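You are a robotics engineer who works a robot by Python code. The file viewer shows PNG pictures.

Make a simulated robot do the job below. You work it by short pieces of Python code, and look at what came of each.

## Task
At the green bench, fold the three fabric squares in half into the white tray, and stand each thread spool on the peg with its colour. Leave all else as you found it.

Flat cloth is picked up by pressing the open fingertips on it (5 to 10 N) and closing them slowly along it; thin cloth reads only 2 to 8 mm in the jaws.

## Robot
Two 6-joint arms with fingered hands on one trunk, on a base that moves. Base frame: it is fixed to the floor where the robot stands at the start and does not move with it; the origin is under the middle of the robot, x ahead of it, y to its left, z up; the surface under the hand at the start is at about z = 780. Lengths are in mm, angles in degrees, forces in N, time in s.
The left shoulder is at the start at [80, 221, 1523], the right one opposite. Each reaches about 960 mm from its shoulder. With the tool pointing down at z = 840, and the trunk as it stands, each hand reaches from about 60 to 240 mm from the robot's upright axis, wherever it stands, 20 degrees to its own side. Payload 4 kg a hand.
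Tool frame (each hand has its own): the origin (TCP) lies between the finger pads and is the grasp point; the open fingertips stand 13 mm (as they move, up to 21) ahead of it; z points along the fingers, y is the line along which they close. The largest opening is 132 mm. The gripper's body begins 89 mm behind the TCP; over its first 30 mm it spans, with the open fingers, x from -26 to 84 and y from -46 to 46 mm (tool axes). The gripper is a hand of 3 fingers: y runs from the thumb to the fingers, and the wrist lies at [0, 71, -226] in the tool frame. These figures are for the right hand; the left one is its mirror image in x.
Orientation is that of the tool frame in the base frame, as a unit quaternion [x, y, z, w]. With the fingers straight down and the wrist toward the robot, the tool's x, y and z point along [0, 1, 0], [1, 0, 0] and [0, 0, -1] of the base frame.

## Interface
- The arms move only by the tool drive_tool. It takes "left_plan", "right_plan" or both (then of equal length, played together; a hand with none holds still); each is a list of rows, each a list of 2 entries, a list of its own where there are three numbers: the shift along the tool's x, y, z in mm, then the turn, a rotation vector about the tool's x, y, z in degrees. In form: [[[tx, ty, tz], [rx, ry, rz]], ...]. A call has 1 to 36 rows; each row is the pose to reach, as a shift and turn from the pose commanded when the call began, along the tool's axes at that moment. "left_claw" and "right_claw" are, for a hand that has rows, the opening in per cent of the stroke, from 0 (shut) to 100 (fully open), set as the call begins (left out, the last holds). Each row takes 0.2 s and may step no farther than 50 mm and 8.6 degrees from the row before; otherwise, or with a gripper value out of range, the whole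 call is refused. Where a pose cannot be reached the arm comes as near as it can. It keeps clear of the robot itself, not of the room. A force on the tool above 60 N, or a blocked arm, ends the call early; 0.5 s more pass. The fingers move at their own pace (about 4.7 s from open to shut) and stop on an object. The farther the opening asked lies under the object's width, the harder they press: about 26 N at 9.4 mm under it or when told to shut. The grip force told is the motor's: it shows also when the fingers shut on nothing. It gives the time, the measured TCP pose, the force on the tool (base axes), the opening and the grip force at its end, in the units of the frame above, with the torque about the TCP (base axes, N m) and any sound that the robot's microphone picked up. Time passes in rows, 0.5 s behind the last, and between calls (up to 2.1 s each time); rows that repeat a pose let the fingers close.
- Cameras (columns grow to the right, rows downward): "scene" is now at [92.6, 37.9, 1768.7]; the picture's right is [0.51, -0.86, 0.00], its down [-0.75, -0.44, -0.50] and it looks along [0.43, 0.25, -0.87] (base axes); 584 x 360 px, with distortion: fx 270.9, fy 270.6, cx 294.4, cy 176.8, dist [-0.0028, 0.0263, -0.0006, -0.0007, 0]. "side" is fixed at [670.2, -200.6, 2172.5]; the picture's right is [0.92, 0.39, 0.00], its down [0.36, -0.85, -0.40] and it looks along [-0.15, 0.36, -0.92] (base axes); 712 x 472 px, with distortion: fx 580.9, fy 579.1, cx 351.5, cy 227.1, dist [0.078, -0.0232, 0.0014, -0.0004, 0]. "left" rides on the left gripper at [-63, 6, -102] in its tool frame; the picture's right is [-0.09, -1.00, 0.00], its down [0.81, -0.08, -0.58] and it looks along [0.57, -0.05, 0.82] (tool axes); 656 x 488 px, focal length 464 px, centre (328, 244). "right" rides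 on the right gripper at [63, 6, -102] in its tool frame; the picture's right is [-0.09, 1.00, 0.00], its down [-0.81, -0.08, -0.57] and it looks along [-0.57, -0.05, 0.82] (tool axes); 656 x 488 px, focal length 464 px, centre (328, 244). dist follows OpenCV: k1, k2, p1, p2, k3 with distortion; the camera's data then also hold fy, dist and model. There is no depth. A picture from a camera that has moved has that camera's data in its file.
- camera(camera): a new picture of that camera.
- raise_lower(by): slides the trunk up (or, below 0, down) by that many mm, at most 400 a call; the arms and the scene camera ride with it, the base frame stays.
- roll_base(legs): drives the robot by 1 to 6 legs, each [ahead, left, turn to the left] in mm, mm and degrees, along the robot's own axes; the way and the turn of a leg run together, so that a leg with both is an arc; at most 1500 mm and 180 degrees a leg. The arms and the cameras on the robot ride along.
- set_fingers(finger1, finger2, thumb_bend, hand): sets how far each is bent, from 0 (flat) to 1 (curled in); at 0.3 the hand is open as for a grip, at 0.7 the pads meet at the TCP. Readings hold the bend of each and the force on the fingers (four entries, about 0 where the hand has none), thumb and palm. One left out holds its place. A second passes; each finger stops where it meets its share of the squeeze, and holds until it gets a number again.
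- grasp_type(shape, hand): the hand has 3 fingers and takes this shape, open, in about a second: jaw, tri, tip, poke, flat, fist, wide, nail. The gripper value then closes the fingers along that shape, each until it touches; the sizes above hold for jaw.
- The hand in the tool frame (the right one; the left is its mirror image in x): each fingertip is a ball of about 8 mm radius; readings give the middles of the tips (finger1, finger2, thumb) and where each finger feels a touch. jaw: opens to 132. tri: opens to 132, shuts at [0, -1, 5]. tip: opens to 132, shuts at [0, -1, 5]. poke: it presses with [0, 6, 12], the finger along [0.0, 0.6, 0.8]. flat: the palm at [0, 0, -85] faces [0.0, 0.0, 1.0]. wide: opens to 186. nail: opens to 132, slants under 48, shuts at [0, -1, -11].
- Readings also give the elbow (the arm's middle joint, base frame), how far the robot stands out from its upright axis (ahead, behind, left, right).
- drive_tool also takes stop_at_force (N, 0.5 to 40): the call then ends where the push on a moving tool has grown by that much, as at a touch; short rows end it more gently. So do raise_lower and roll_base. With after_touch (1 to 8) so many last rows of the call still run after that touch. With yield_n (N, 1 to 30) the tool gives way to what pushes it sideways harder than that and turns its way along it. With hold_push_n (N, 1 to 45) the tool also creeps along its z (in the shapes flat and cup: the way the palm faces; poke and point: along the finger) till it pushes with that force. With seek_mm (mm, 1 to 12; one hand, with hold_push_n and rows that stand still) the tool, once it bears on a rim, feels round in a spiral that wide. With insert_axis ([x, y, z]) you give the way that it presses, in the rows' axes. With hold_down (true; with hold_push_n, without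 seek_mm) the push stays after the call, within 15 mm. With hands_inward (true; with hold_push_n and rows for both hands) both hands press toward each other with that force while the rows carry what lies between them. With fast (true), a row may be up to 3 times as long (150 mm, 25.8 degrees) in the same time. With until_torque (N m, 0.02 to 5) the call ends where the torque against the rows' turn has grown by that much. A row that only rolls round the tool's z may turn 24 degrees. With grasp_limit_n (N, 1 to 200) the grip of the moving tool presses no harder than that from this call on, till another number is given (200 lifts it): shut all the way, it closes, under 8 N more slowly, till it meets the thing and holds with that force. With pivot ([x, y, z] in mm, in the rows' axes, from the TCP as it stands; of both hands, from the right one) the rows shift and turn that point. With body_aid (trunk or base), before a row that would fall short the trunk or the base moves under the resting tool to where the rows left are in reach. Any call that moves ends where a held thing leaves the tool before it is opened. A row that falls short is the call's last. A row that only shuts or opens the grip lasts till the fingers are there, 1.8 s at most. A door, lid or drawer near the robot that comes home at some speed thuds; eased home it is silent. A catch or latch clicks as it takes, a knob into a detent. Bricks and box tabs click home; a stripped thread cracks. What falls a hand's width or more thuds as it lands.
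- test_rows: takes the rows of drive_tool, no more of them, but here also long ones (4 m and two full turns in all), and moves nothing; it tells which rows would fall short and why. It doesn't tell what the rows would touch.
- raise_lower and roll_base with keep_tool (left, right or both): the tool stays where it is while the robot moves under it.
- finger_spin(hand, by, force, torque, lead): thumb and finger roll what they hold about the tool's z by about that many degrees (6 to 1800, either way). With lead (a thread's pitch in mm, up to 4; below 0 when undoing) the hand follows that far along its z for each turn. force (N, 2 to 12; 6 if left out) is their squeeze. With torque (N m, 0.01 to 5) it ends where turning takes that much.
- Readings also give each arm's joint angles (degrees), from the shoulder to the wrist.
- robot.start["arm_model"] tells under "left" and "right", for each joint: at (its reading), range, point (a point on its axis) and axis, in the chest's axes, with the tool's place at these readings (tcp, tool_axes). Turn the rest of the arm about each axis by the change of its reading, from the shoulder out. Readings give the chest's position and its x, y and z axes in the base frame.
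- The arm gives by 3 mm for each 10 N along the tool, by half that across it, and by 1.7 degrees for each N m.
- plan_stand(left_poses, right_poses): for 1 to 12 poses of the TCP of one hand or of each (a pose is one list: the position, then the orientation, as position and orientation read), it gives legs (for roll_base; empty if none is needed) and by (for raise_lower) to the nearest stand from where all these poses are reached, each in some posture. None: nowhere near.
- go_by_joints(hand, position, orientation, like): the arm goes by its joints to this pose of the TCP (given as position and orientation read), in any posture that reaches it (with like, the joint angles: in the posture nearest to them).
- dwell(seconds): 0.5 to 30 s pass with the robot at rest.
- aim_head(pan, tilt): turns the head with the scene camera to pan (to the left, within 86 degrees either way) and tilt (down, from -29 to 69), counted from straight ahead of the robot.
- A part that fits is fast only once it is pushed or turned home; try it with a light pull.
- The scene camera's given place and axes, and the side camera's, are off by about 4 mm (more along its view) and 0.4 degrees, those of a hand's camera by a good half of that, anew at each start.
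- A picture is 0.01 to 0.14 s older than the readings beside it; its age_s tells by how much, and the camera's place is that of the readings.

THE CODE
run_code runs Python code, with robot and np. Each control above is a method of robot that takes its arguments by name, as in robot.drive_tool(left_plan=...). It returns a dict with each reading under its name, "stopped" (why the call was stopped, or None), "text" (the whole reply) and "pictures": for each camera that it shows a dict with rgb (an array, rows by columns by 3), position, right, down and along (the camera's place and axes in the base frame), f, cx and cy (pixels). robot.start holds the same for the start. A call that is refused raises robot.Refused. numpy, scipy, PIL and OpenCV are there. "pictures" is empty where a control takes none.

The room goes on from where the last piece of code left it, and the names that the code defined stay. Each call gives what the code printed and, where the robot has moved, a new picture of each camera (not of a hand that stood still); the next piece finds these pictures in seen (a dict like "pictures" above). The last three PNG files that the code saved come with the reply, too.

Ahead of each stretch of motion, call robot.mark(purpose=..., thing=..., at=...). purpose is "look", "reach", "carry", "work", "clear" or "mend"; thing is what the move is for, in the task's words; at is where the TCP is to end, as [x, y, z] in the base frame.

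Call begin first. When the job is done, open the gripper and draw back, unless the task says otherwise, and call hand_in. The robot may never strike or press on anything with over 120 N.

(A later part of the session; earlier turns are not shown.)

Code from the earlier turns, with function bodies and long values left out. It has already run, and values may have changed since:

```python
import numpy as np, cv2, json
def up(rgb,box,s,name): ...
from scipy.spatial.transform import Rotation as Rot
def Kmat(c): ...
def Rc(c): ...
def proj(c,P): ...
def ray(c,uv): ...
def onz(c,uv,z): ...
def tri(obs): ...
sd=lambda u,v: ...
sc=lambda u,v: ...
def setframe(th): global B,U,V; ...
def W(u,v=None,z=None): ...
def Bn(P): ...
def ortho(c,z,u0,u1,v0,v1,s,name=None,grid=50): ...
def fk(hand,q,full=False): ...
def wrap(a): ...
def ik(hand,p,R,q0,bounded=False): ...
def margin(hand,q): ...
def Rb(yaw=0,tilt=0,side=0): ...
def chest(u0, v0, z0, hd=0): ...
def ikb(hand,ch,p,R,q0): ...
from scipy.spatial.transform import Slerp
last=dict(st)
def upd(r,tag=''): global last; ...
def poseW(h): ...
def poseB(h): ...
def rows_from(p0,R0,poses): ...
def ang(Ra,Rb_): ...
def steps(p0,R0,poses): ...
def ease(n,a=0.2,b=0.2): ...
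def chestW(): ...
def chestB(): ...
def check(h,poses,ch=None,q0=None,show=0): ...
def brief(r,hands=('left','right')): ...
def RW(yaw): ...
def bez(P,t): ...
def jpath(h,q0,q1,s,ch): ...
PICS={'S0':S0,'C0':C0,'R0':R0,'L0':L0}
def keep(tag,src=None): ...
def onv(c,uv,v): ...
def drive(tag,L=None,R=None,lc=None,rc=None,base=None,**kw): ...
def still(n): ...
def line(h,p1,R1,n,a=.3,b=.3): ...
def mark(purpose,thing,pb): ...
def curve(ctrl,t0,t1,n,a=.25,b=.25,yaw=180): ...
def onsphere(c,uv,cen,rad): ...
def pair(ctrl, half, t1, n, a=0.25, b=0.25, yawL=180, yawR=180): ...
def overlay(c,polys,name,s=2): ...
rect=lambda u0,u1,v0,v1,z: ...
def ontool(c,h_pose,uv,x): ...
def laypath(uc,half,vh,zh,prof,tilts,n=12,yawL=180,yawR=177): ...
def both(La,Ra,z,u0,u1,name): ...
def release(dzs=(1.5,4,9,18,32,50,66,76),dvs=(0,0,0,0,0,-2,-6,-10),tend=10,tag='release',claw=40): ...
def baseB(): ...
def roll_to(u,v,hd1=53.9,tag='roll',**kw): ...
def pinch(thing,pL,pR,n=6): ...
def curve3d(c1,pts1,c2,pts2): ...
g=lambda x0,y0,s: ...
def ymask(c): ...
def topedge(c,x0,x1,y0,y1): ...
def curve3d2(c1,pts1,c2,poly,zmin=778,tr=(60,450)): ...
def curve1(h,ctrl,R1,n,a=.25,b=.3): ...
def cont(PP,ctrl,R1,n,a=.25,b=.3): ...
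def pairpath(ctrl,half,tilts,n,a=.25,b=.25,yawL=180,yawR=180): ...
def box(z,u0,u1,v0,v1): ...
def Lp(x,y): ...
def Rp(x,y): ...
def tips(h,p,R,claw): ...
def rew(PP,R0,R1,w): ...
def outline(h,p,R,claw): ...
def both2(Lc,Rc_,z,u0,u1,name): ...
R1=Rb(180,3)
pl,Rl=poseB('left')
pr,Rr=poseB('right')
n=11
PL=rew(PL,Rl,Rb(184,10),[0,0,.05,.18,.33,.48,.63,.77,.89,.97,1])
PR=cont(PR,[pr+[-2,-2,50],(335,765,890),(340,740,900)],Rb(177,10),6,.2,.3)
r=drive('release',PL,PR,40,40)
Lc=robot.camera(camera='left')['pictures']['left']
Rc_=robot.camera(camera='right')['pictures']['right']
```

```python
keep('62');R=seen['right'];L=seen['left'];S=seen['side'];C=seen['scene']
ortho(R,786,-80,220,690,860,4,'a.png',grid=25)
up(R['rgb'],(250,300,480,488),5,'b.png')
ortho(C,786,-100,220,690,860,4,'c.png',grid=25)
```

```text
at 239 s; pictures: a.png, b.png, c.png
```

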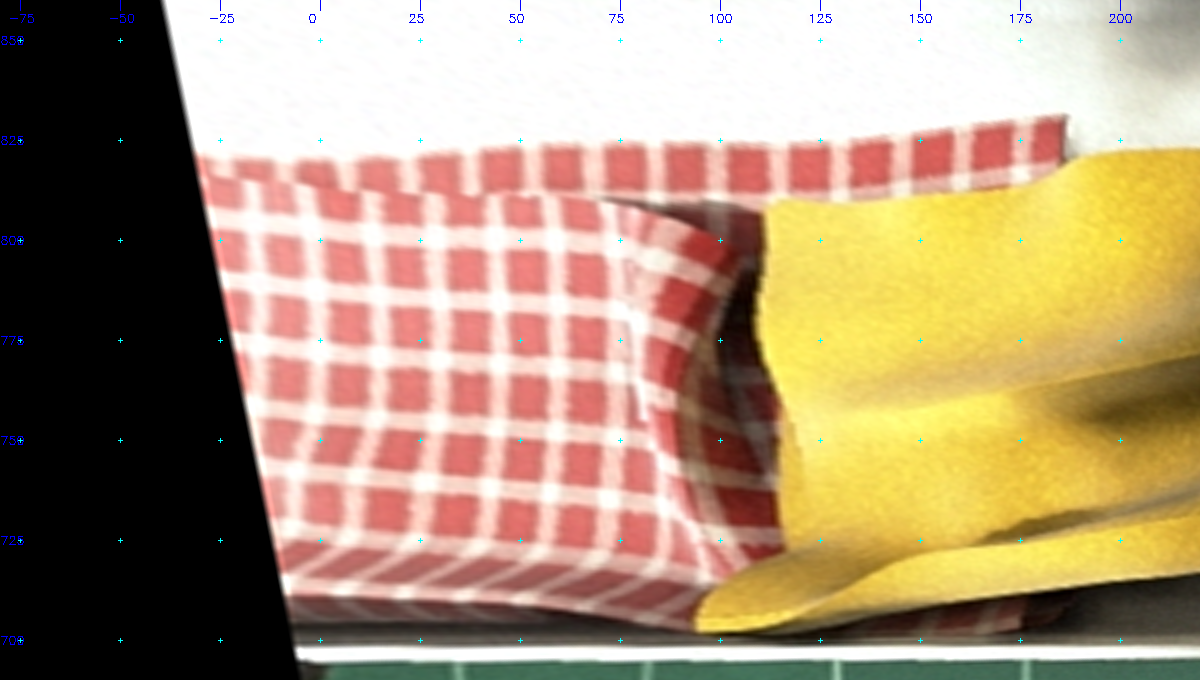

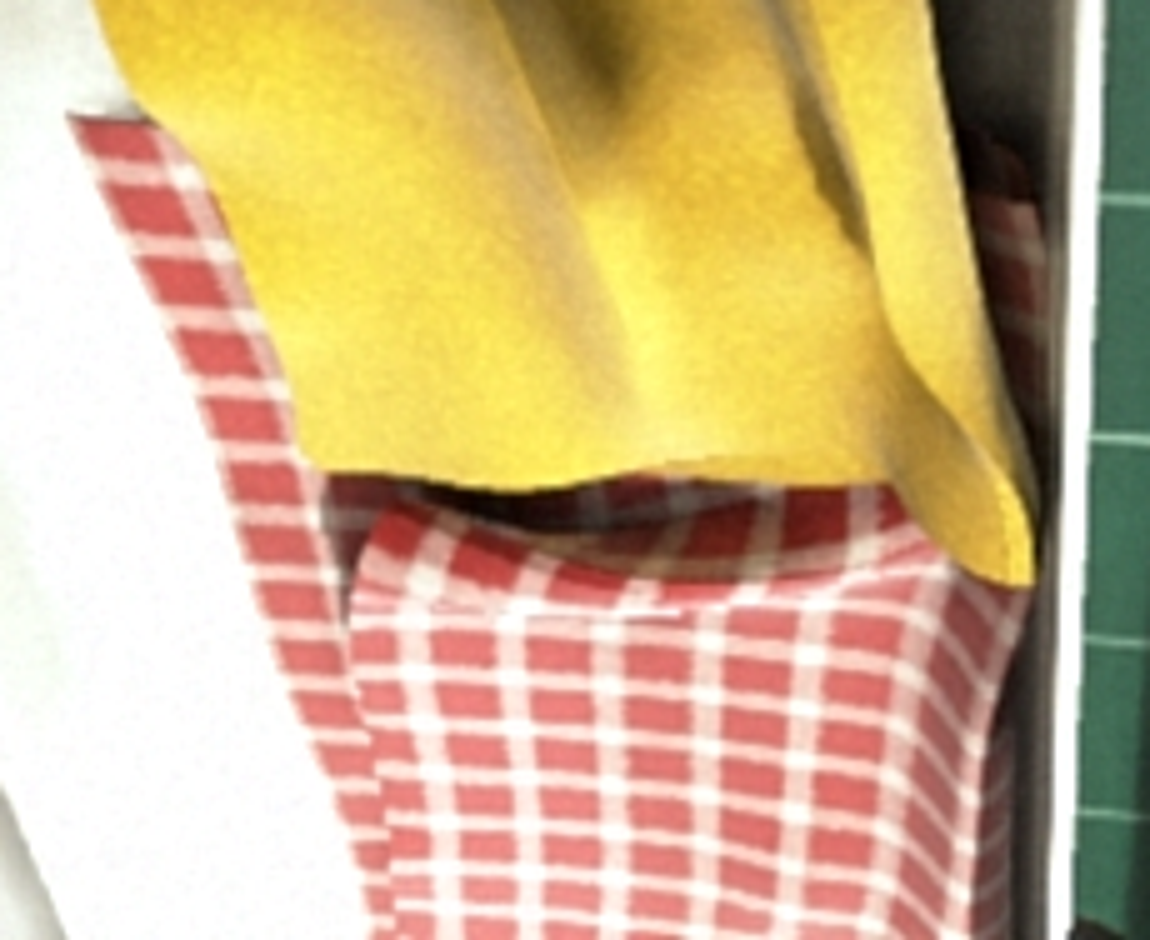

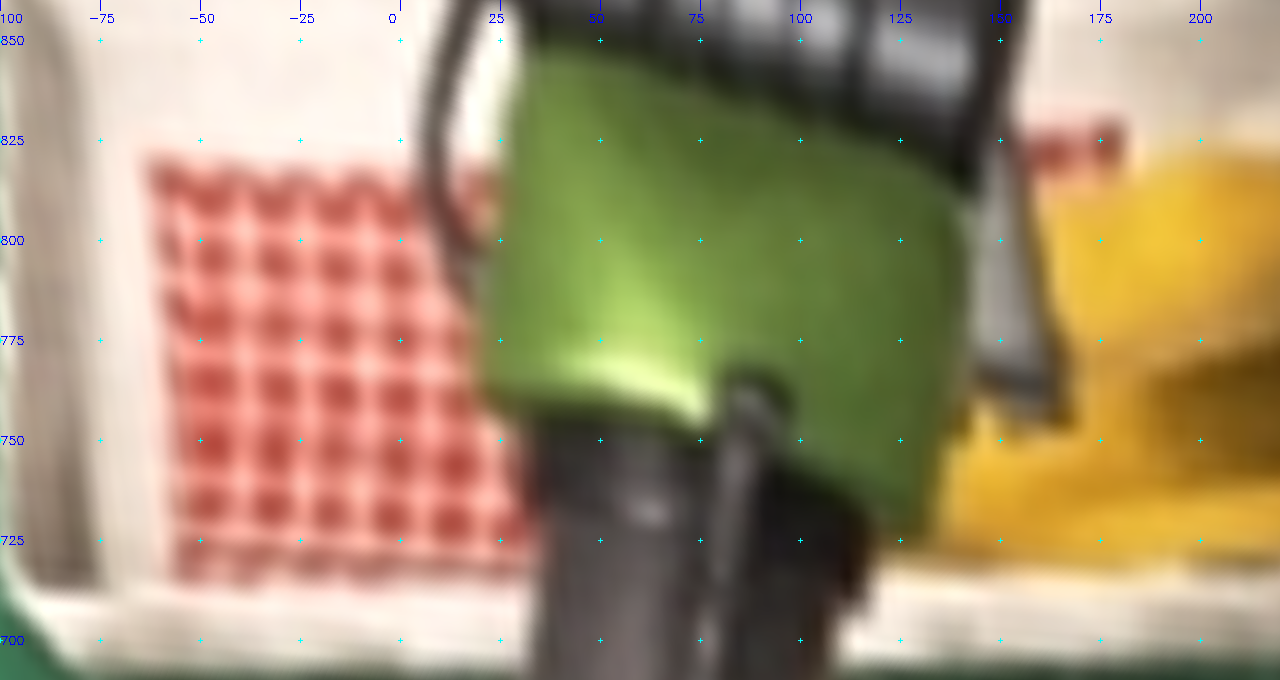

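```python
ch=chestB()
for du in(0,-60,-110):
    c=(ch[0]+[du,0,0],ch[1])
    a=check('right',[((250,750,890),Rb(177,8)),((140,767,850),Rb(178,1)),((140,767,799),Rb(178,0))],c);b=check('right',[((180,770,850),Rb(177,5,10)),((220,772,860),Rb(177,5,20))],c,a[2][-1])
    d=check('left',[((60,740,895),Rb(200,10)),((-15,745,890),Rb(212,10))],c);e=check('left',[((110,760,850),Rb(195,7,-10)),((120,762,798),Rb(190,7,-4)),((160,805,798),Rb(195,10,-4))],c,d[2][-1])
    print(du,a[:2],a[2][-1],b[:2],d[:2],e[:2],e[2][-1])
print(Bn(np.array(last['left_elbow'])),Bn(np.array(last['right_elbow'])))
```

```text
0 (np.float64(10.1), np.float64(14.0)) [ -34.    52.8    0.    12.1  -40.2  -35.3 -116.3] (np.float64(27.6), np.float64(0.0)) (np.float64(19.4), np.float64(0.0)) (np.float64(17.1), np.float64(0.0)) [ -11.9   26.9    0.    56.5  -25.1  -39.1 -137.3]
-60 (np.float64(20.7), np.float64(0.0)) [ -29.5   43.3    0.    30.4  -30.3  -42.4 -131.4] (np.float64(19.1), np.float64(0.0)) (np.float64(27.1), np.float64(0.0)) (np.float64(26.4), np.float64(0.0)) [ -18.    30.2    0.    51.   -31.9  -40.1 -127.4]
-110 (np.float64(14.4), np.float64(0.0)) [ -25.2   35.5    0.    44.6  -24.4  -46.2 -140.9] (np.float64(12.1), np.float64(0.0)) (np.float64(33.2), np.float64(0.0)) (np.float64(33.3), np.float64(0.0)) [ -22.8   34.6    0.    43.6  -37.7  -40.3 -118.7]
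[  83.4  294.7 1049. ] [ 448.4  308.4 1055. ]
at 239 s; pictures: none, as the robot has not moved
```

```python
b=baseB()[0]
mark('mend','red fabric square',(140,767,850))
r=roll_to(b[0]-72,b[1],last['robot x, y, heading'][2]);brief(r);print(baseB())
if not r['stopped']:
    pl,Rl=poseB('left');pr,Rr=poseB('right')
    PL=curve1('left',[(20,735,900),(-15,742,892)],Rb(208,10),9,.2,.4)
    PR=curve1('right',[(190,755,895),(140,767,885),(140,767,850)],Rb(178,1),9,.35,.35)
    print(check('left',PL)[:2],check('right',PR)[:2],[round(np.linalg.norm((a+A@[0,71,-226])-(b+B@[0,71,-226]))) for (a,A),(b,B) in zip(PL,PR)])
    r=drive('hover',PL,PR,0,31);brief(r)
    Lc=robot.camera(camera='left')['pictures']['left'];Rc_=robot.camera(camera='right')['pictures']['right']
    both2(Lc,Rc_,788,-80,260,'b.png')
```

```text
stopped: None t 240.9 base [215.6, -47.1, 54.1] chest z 1403.5
left [ 88.  733.2 901.7] z [ -0.  17. -99.] yaw -175.8 F [-0.3  0.2 -0.3] w 52.2 grip 0.0 q [-14.2, 14.0, 0.0, 93.2, -15.5, -59.6, -159.7]
right [270.9 741.2 900.2] z [  0.  18. -98.] yaw 176.9 F [-0.1 -0.2 -0.3] w 53.4 grip 0.1 q [-18.7, 16.5, 0.0, 89.3, -19.4, -59.1, -155.1]
(array([202.,  89.,   0.]), 54.1)
(np.float64(13.1), np.float64(0.0)) (np.float64(17.9), np.float64(0.0)) [170, 166, 158, 148, 139, 131, 127, 129, 133]
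stopped: None t 244.0 base [215.6, -47.1, 54.1] chest z 1403.5
left [-16.2 742.  891.5] z [  0.  17. -98.] yaw -151.6 F [ 0.1  0.3 -0.2] w 0.0 grip 3.0 q [-4.7, 14.2, 0.0, 91.4, -23.5, -62.1, -143.0]
right [139.6 766.5 849.7] z [   0.    2. -100.] yaw 177.9 F [ 0.2  0.2 -0.2] w 42.0 grip 0.1 q [-28.7, 35.2, 0.0, 53.9, -24.6, -54.8, -140.9]
at 244 s; pictures: scene, right, left, side, b.png
```

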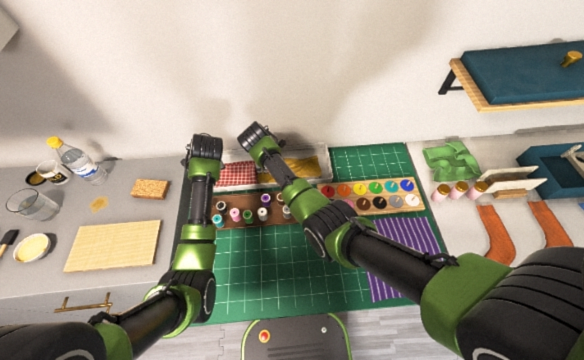

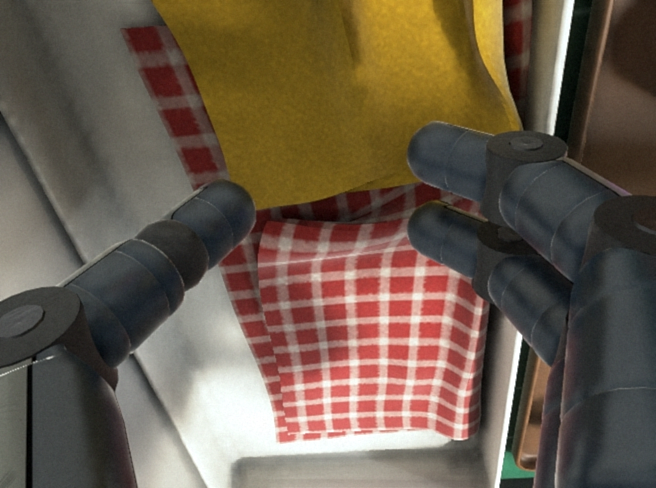

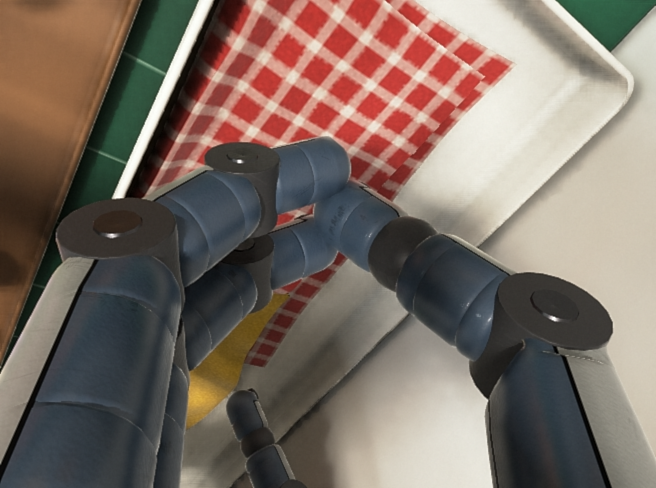

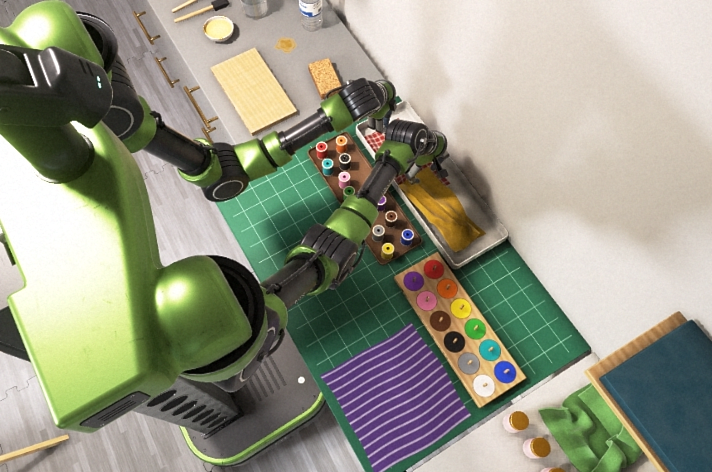

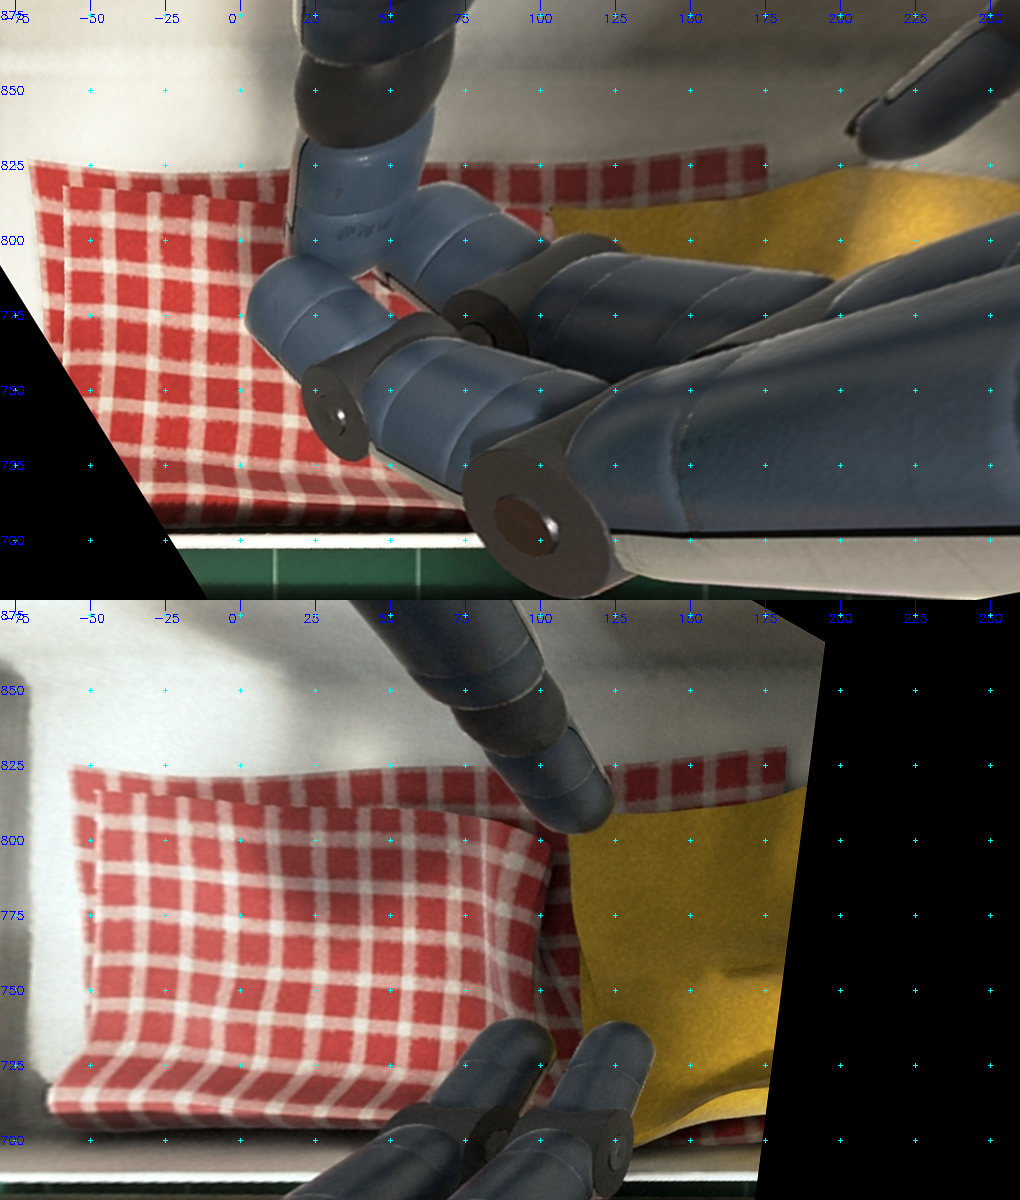

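```python
keep('63')
PR=line('right',(139,768,803),Rb(179,-.3),5,.2,.5)
mark('mend','yellow fabric square',PR[-1][0])
r=drive('down',None,PR);brief(r,('right',))
if not r['stopped']:
    r=upd(robot.drive_tool(right_plan=still(4),hold_push_n=6),'press');brief(r,('right',))
    if r['right_force'][2]>3:
        r=upd(robot.drive_tool(right_plan=still(2),right_claw=0),'pinch');brief(r,('right',));print(r['right_fingertips'])
```

```text
stopped: None t 245.5 base [215.6, -47.1, 54.1] chest z 1403.5
right [139.3 768.9 803.2] z [  -0.   -1. -100.] yaw 179.1 F [ 0.2 -0.2 -0.1] w 42.0 grip 0.0 q [-28.1, 39.6, 0.0, 38.6, -26.0, -45.2, -137.7]
stopped: None t 246.9 base [215.6, -47.1, 54.1] chest z 1403.5
right [139.2 769.2 800.6] z [  -0.   -1. -100.] yaw 179.1 F [ 2.  -2.1  8.3] w 40.8 grip 0.1 q [-28.1, 40.2, 0.0, 36.8, -26.6, -44.1, -136.9]
stopped: None t 249.7 base [215.6, -47.1, 54.1] chest z 1403.5
right [138.2 769.7 800.8] z [  -0.   -0. -100.] yaw 179.1 F [-0.3  0.   6.8] w 0.0 grip 26.3 q [-28.2, 40.2, 0.0, 36.9, -26.7, -44.0, -136.7]
[[12.4, 3.8, 5.0], [-11.5, 3.1, 4.9], [-0.1, -12.8, 4.3]]
at 250 s; pictures: scene, right, side
```

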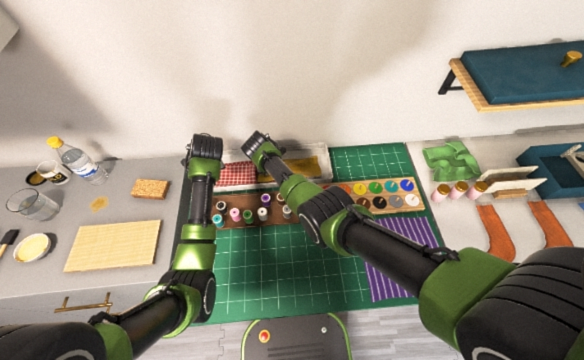

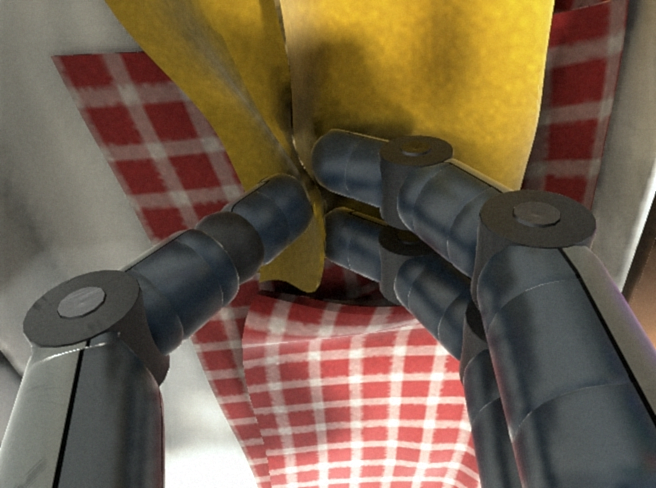

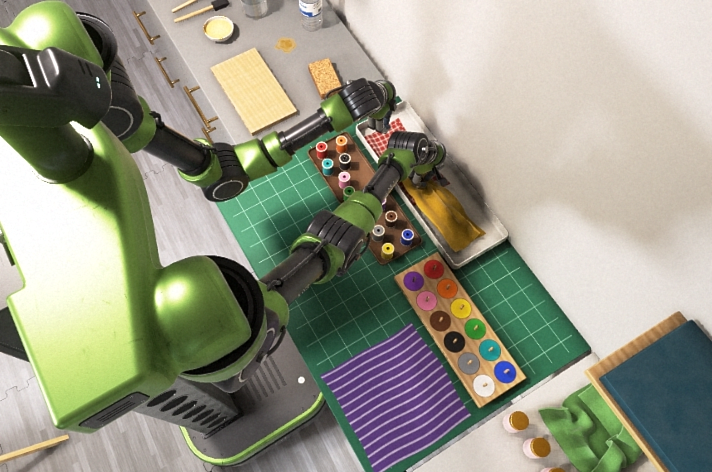

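```python
pr,Rr=poseB('right')
PR=curve1('right',[pr+[0,0,18],pr+[10,0,32]],Rb(178,2,7),5,.4,.3)
mark('mend','yellow fabric square',PR[-1][0])
r=drive('lift',None,PR);brief(r,('right',));print(r['right_fingertips'])
Lc=robot.camera(camera='left')['pictures']['left'];up(Lc['rgb'],(130,230,400,488),4,'a.png')
```

```text
stopped: None t 251.2 base [215.6, -47.1, 54.1] chest z 1403.5
right [149.6 768.  828.8] z [-12.   3. -99.] yaw 178.0 F [-0.7  0.3 -0.6] w 0.0 grip 26.3 q [-25.5, 32.0, 0.0, 55.5, -17.8, -48.5, -142.7]
[[12.2, 3.2, 4.7], [-11.5, 3.1, 4.9], [-0.1, -12.8, 4.3]]
at 251 s; pictures: scene, right, side, a.png
```

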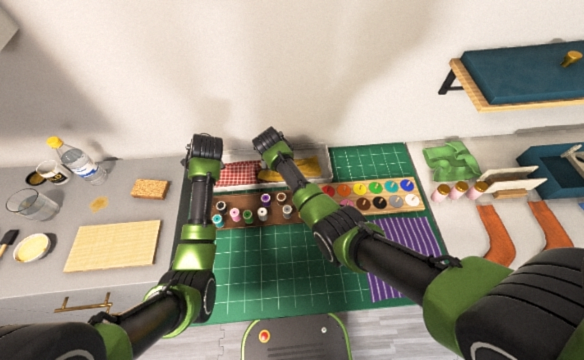

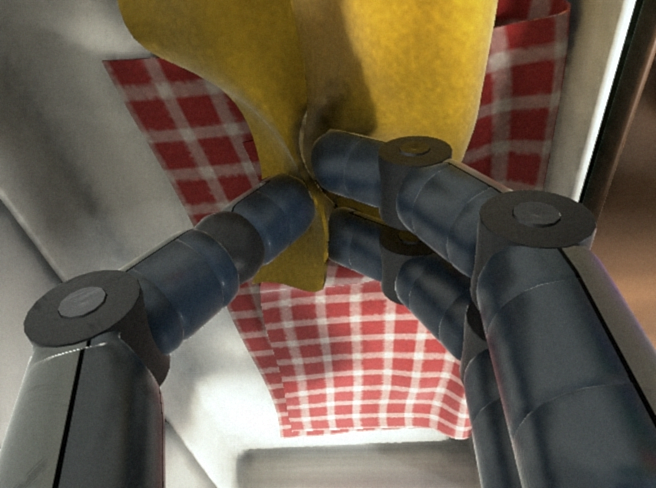

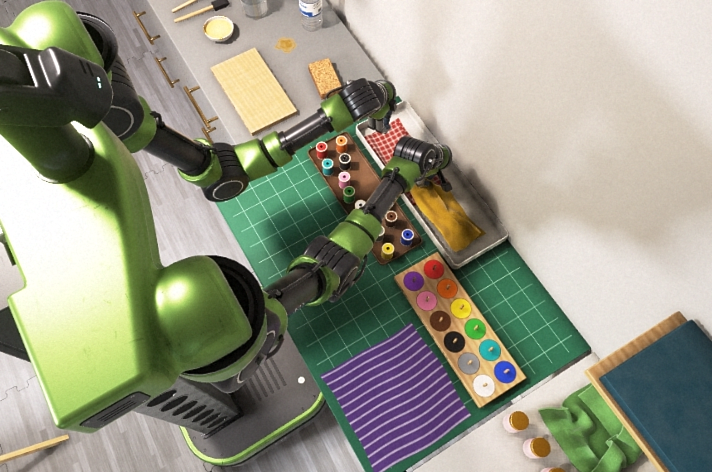

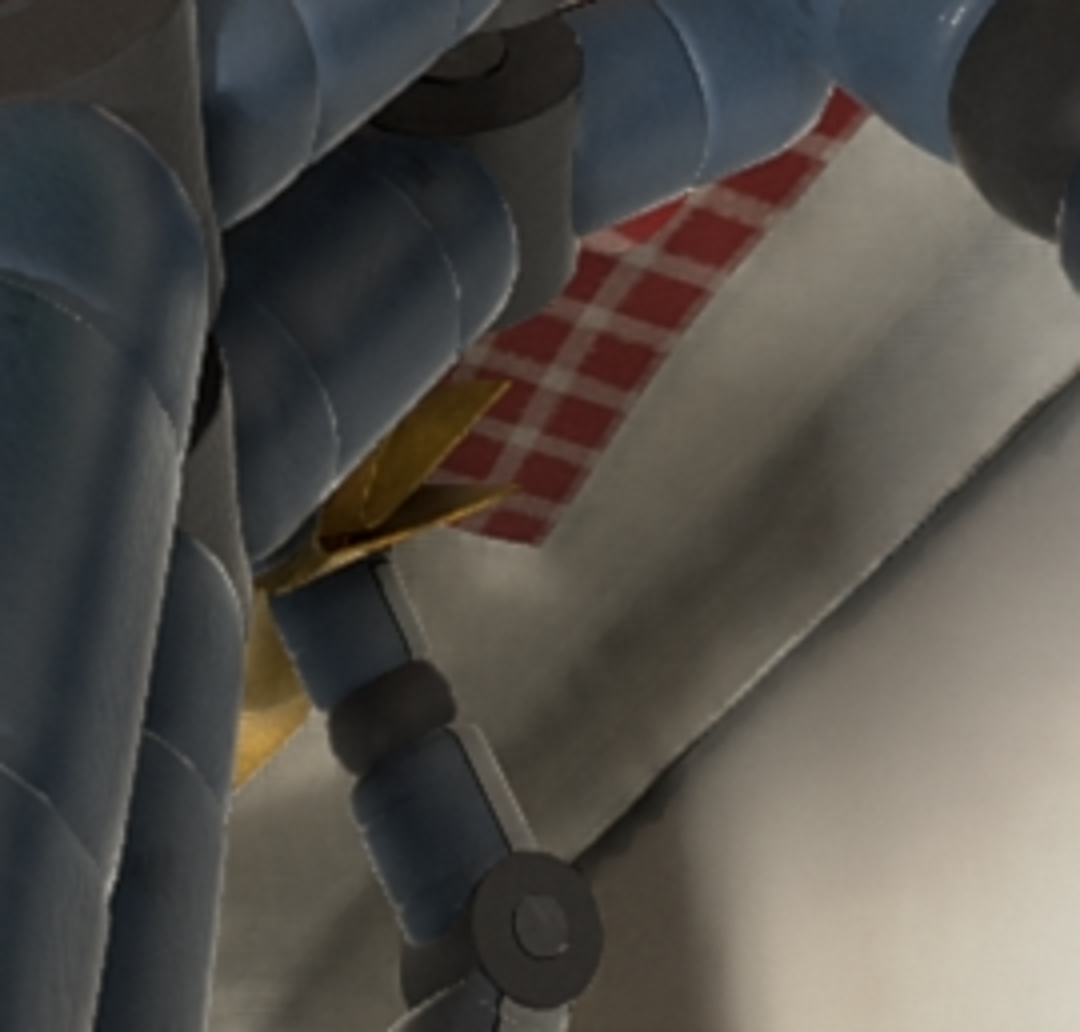

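```python
pr,Rr=poseB('right');pl,Rl=poseB('left')
PR=curve1('right',[(172,769,858),(218,770,868)],Rb(177,4,20),8,.3,.35)
PL=curve1('left',[(30,748,890),(70,755,875)],Rb(195,8,-4),8,.35,.35)
print(check('left',PL)[:2],check('right',PR)[:2],[round(np.linalg.norm((a+A@[0,71,-226])-(b+B@[0,71,-226]))) for (a,A),(b,B) in zip(PL,PR)])
mark('mend','red fabric square',PR[-1][0])
r=drive('lift',PL,PR,lc=20);brief(r);print(r['right_fingertips'])
Lc=robot.camera(camera='left')['pictures']['left'];Rc_=robot.camera(camera='right')['pictures']['right']
both2(Lc,Rc_,787,-20,320,'b.png')
```

```text
(np.float64(23.5), np.float64(0.0)) (np.float64(17.2), np.float64(0.0)) [174, 178, 184, 191, 199, 208, 215, 219]
stopped: None t 254.0 base [215.6, -47.1, 54.1] chest z 1403.5
left [ 70.1 754.9 875.3] z [  7.  14. -99.] yaw -164.5 F [-0.2 -0.1 -0.1] w 27.0 grip 0.1 q [-11.2, 17.4, 0.0, 84.7, -17.5, -58.1, -148.5]
right [217.3 769.6 868. ] z [-34.   7. -94.] yaw 175.6 F [-0.9  2.2  0.3] w 0.0 grip 25.7 q [-14.4, 22.9, 0.0, 74.4, 2.2, -50.8, -154.5]
[[11.4, 2.1, 4.7], [-12.1, 1.3, 4.7], [-0.2, -10.4, 2.9]]
at 254 s; pictures: scene, right, left, side, b.png
```

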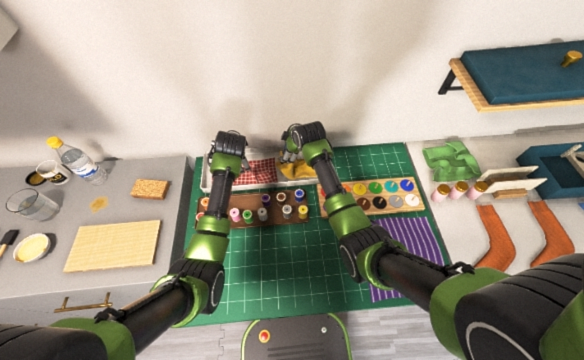

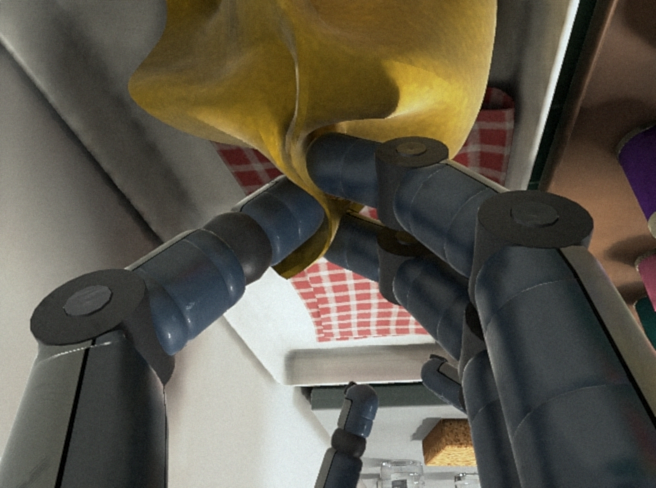

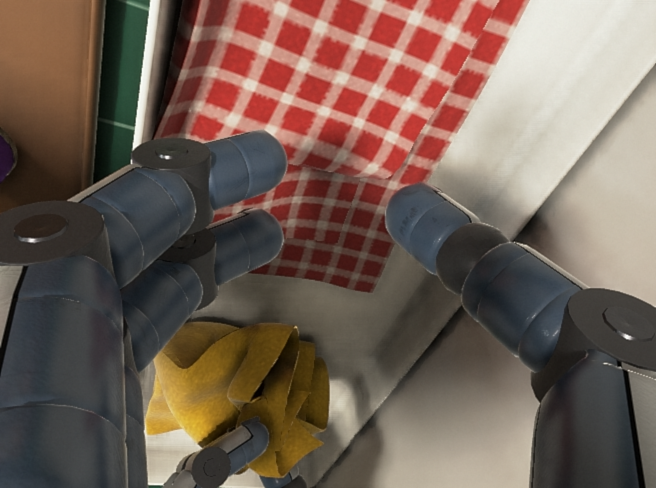

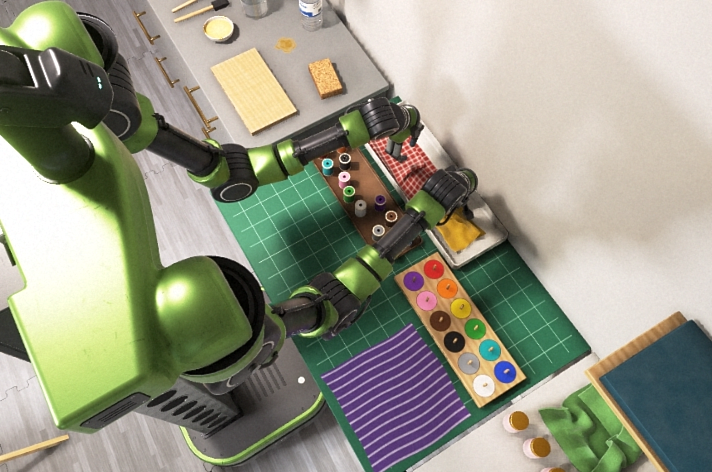

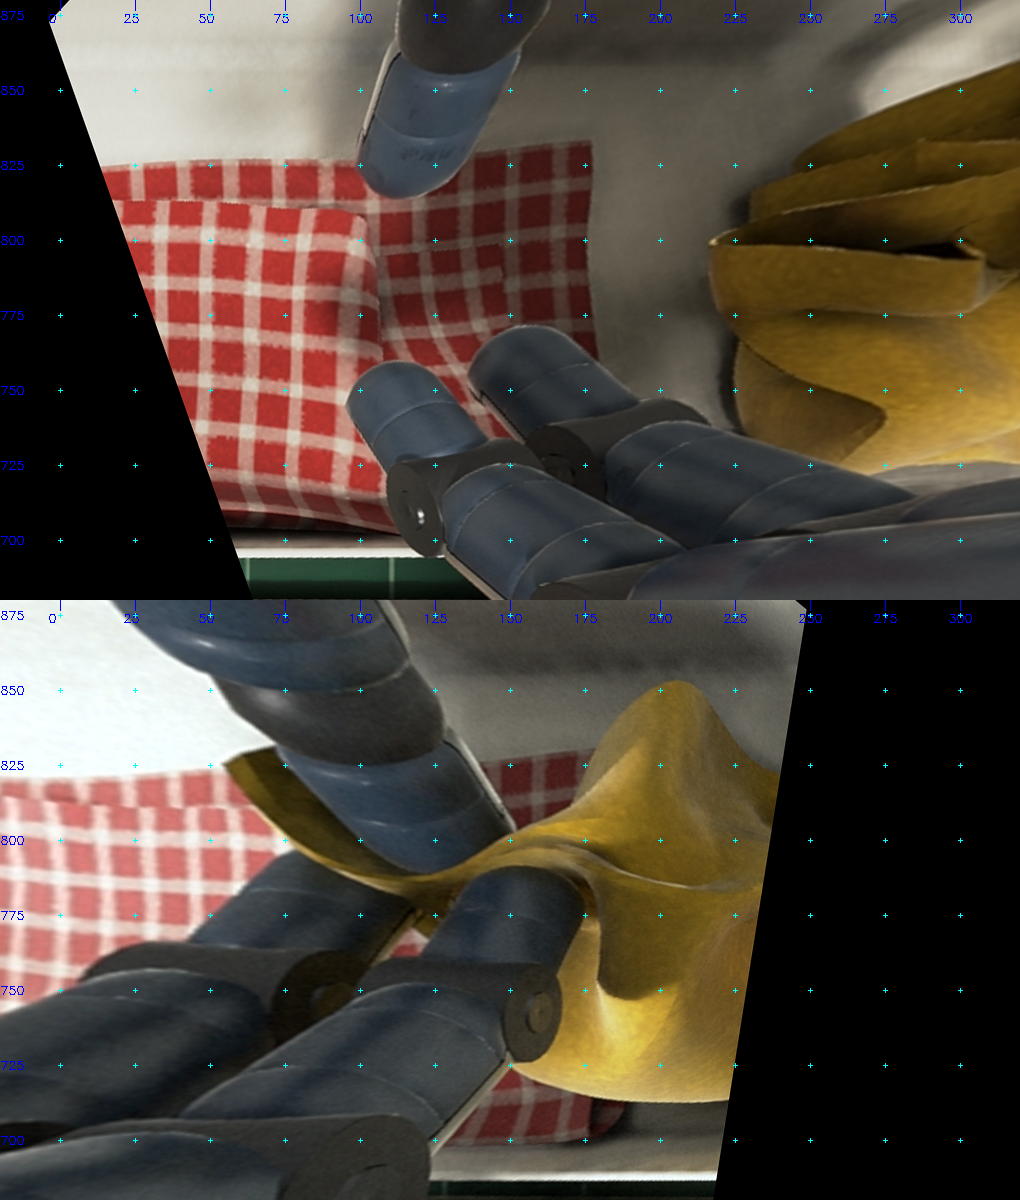

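```python
up(Lc['rgb'],(230,120,430,310),5,'a.png')
pr,Rr=poseB('right');pl,Rl=poseB('left')
R1=Rb(190,8,-4)
PL=curve1('left',[(115,768,870),(129,771,850),(129,771,801.5)],R1,9,.25,.4)
PR=line('right',(229,770,871),Rr,9,.3,.3)
print(check('left',PL+[((160,808,798),Rb(190,11,-5))])[:2])
mark('mend','red fabric square',(160,808,798))
r=drive('down',PL,PR,lc=0);brief(r)
if not r['stopped']:
    pl,Rl=poseB('left');e=[0,0,0,0]+list(ease(9,.25,.3))
    sl=Slerp([0,1],Rot.from_matrix([Rl,Rb(190,11,-5)]))
    PL=[(pl+np.array([32*s,38*s,0]),sl(min(1,s)).as_matrix()) for s in e]
    r=drive('stroke',PL,None,hold_push_n=4);brief(r)
    Lc=robot.camera(camera='left')['pictures']['left']
    ortho(Lc,786,80,240,720,860,6,'b.png',grid=10)
```

```text
(np.float64(23.7), np.float64(0.0))
stopped: None t 256.3 base [215.6, -47.1, 54.1] chest z 1403.5
left [128.4 771.3 801. ] z [  7.  14. -99.] yaw -169.2 F [-0.   0.2 -0.2] w 0.0 grip 3.4 q [-16.6, 22.2, 0.0, 65.1, -23.0, -43.8, -140.7]
right [228.9 770.4 870.8] z [-34.   7. -94.] yaw 175.6 F [-1.3  1.9  0. ] w 0.0 grip 25.9 q [-13.2, 22.5, 0.0, 75.4, 3.3, -51.5, -156.1]
stopped: None t 259.4 base [215.6, -47.1, 54.1] chest z 1403.5
left [160.7 809.5 798.4] z [  8.  19. -98.] yaw -168.9 F [-1.  -0.6  0.8] w 0.0 grip 26.1 q [-18.7, 30.1, 0.0, 51.3, -29.7, -37.3, -131.9]
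right [228.9 770.4 870.7] z [-34.   7. -94.] yaw 175.6 F [-1.4  1.9  0.4] w 0.0 grip 25.8 q [-13.2, 22.5, 0.0, 75.4, 3.3, -51.5, -156.1]
at 260 s; pictures: scene, right, left, side, a.png, b.png
```

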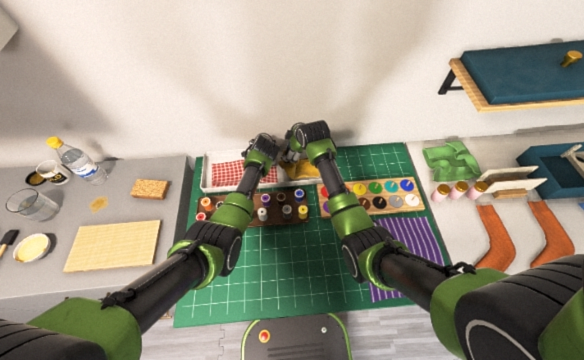

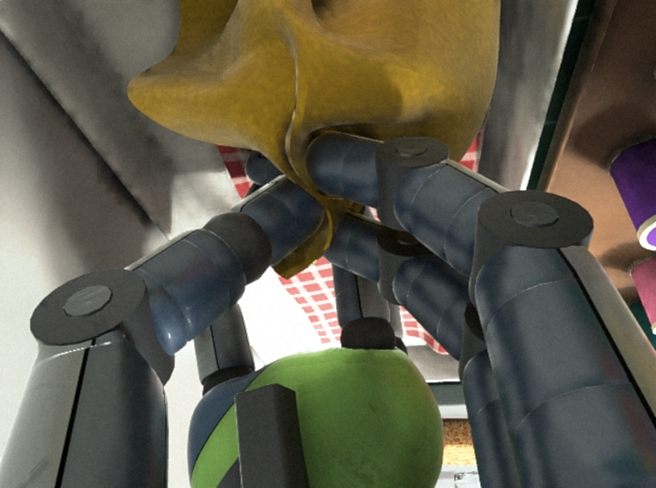

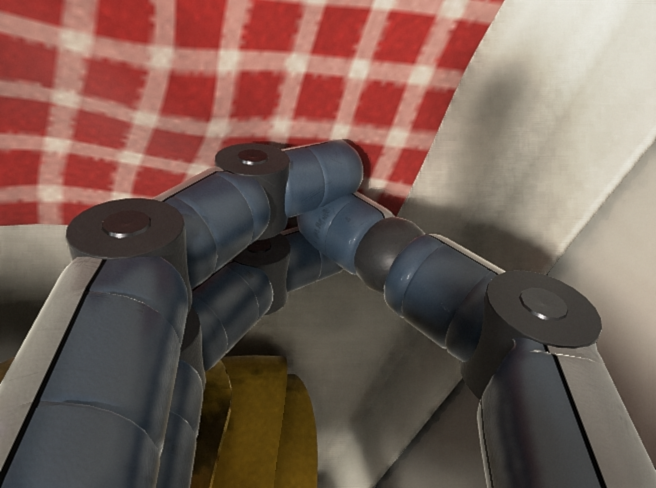

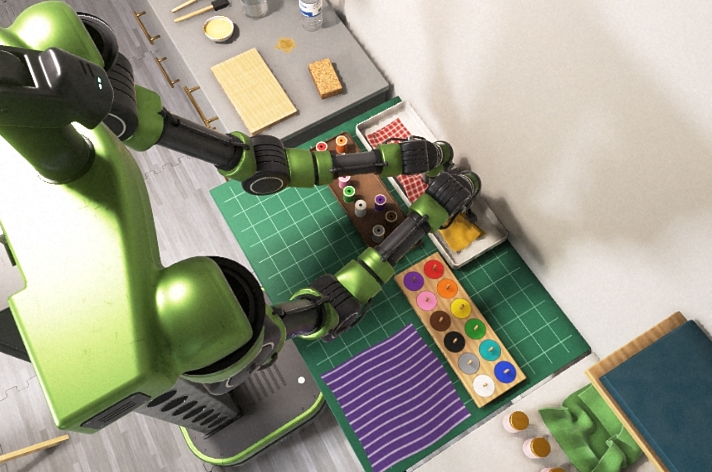

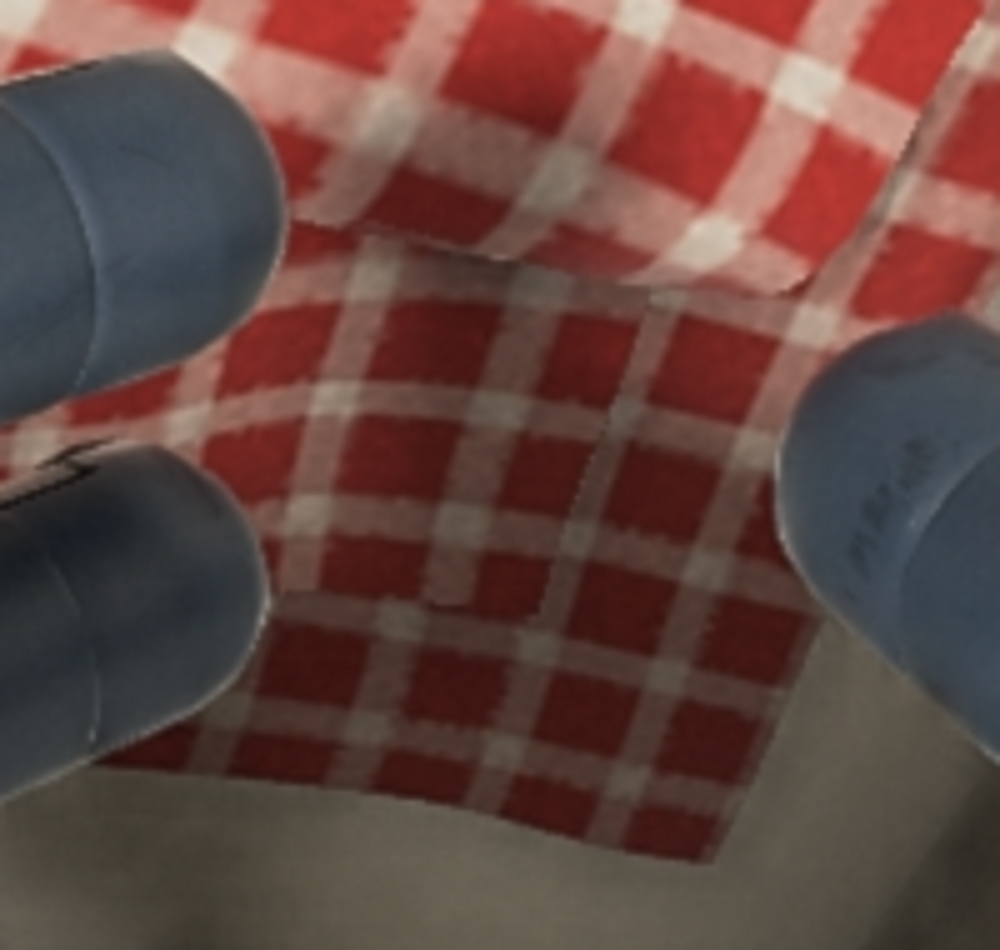

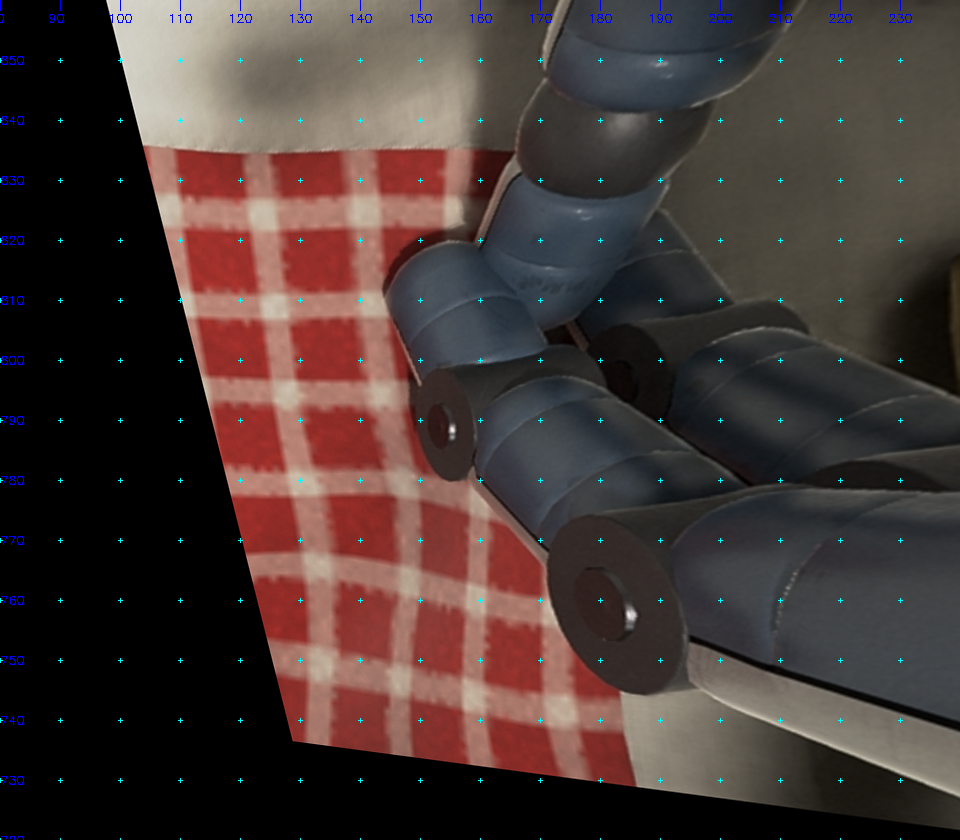

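```python
pr,Rr=poseB('right');pl,Rl=poseB('left')
n=15
PL=curve1('left',[pl+[-6,-3,60],(90,775,900),(-10,745,900)],Rb(200,10),11,.15,.3);PL+=[PL[-1]]*(n-11)
PR=[(pr,Rr)]*4+curve1('right',[(185,772,868),(150,776,848),(139,777,815)],Rb(178,1),n-4,.3,.35)
print(check('left',PL)[:2],check('right',PR)[:2],steps(pl,Rl,PL),[round(np.linalg.norm((a+A@[0,71,-226])-(b+B@[0,71,-226]))) for (a,A),(b,B) in zip(PL,PR)])
mark('mend','yellow fabric square',PR[-1][0])
r=drive('layback',PL,PR,lc=40);brief(r);print(r['right_fingertips'])
Lc=robot.camera(camera='left')['pictures']['left'];Rc_=robot.camera(camera='right')['pictures']['right']
both2(Lc,Rc_,787,-80,300,'b.png')
```

```text
(np.float64(19.4), np.float64(0.0)) (np.float64(16.2), np.float64(0.0)) (np.float64(24.688551998427602), np.float64(1.1005778707864766)) [157, 155, 162, 175, 186, 192, 194, 194, 194, 189, 180, 167, 159, 156, 155]
stopped: None t 263.9 base [215.6, -47.1, 54.1] chest z 1403.5
left [-10.9 745.1 898.7] z [  1.  18. -98.] yaw -159.9 F [ 0.2  0.1 -0.1] w 52.2 grip 0.0 q [-4.2, 14.0, 0.0, 92.7, -17.8, -60.0, -152.6]
right [138.9 777.5 815.1] z [  -0.    2. -100.] yaw 177.8 F [ 0.7 -0.3  0.8] w 0.0 grip 26.1 q [-28.2, 39.7, 0.0, 40.1, -27.8, -46.2, -135.9]
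[[11.4, 2.1, 4.7], [-12.1, 1.3, 4.7], [-0.2, -10.4, 2.9]]
at 264 s; pictures: scene, right, left, side, b.png
```

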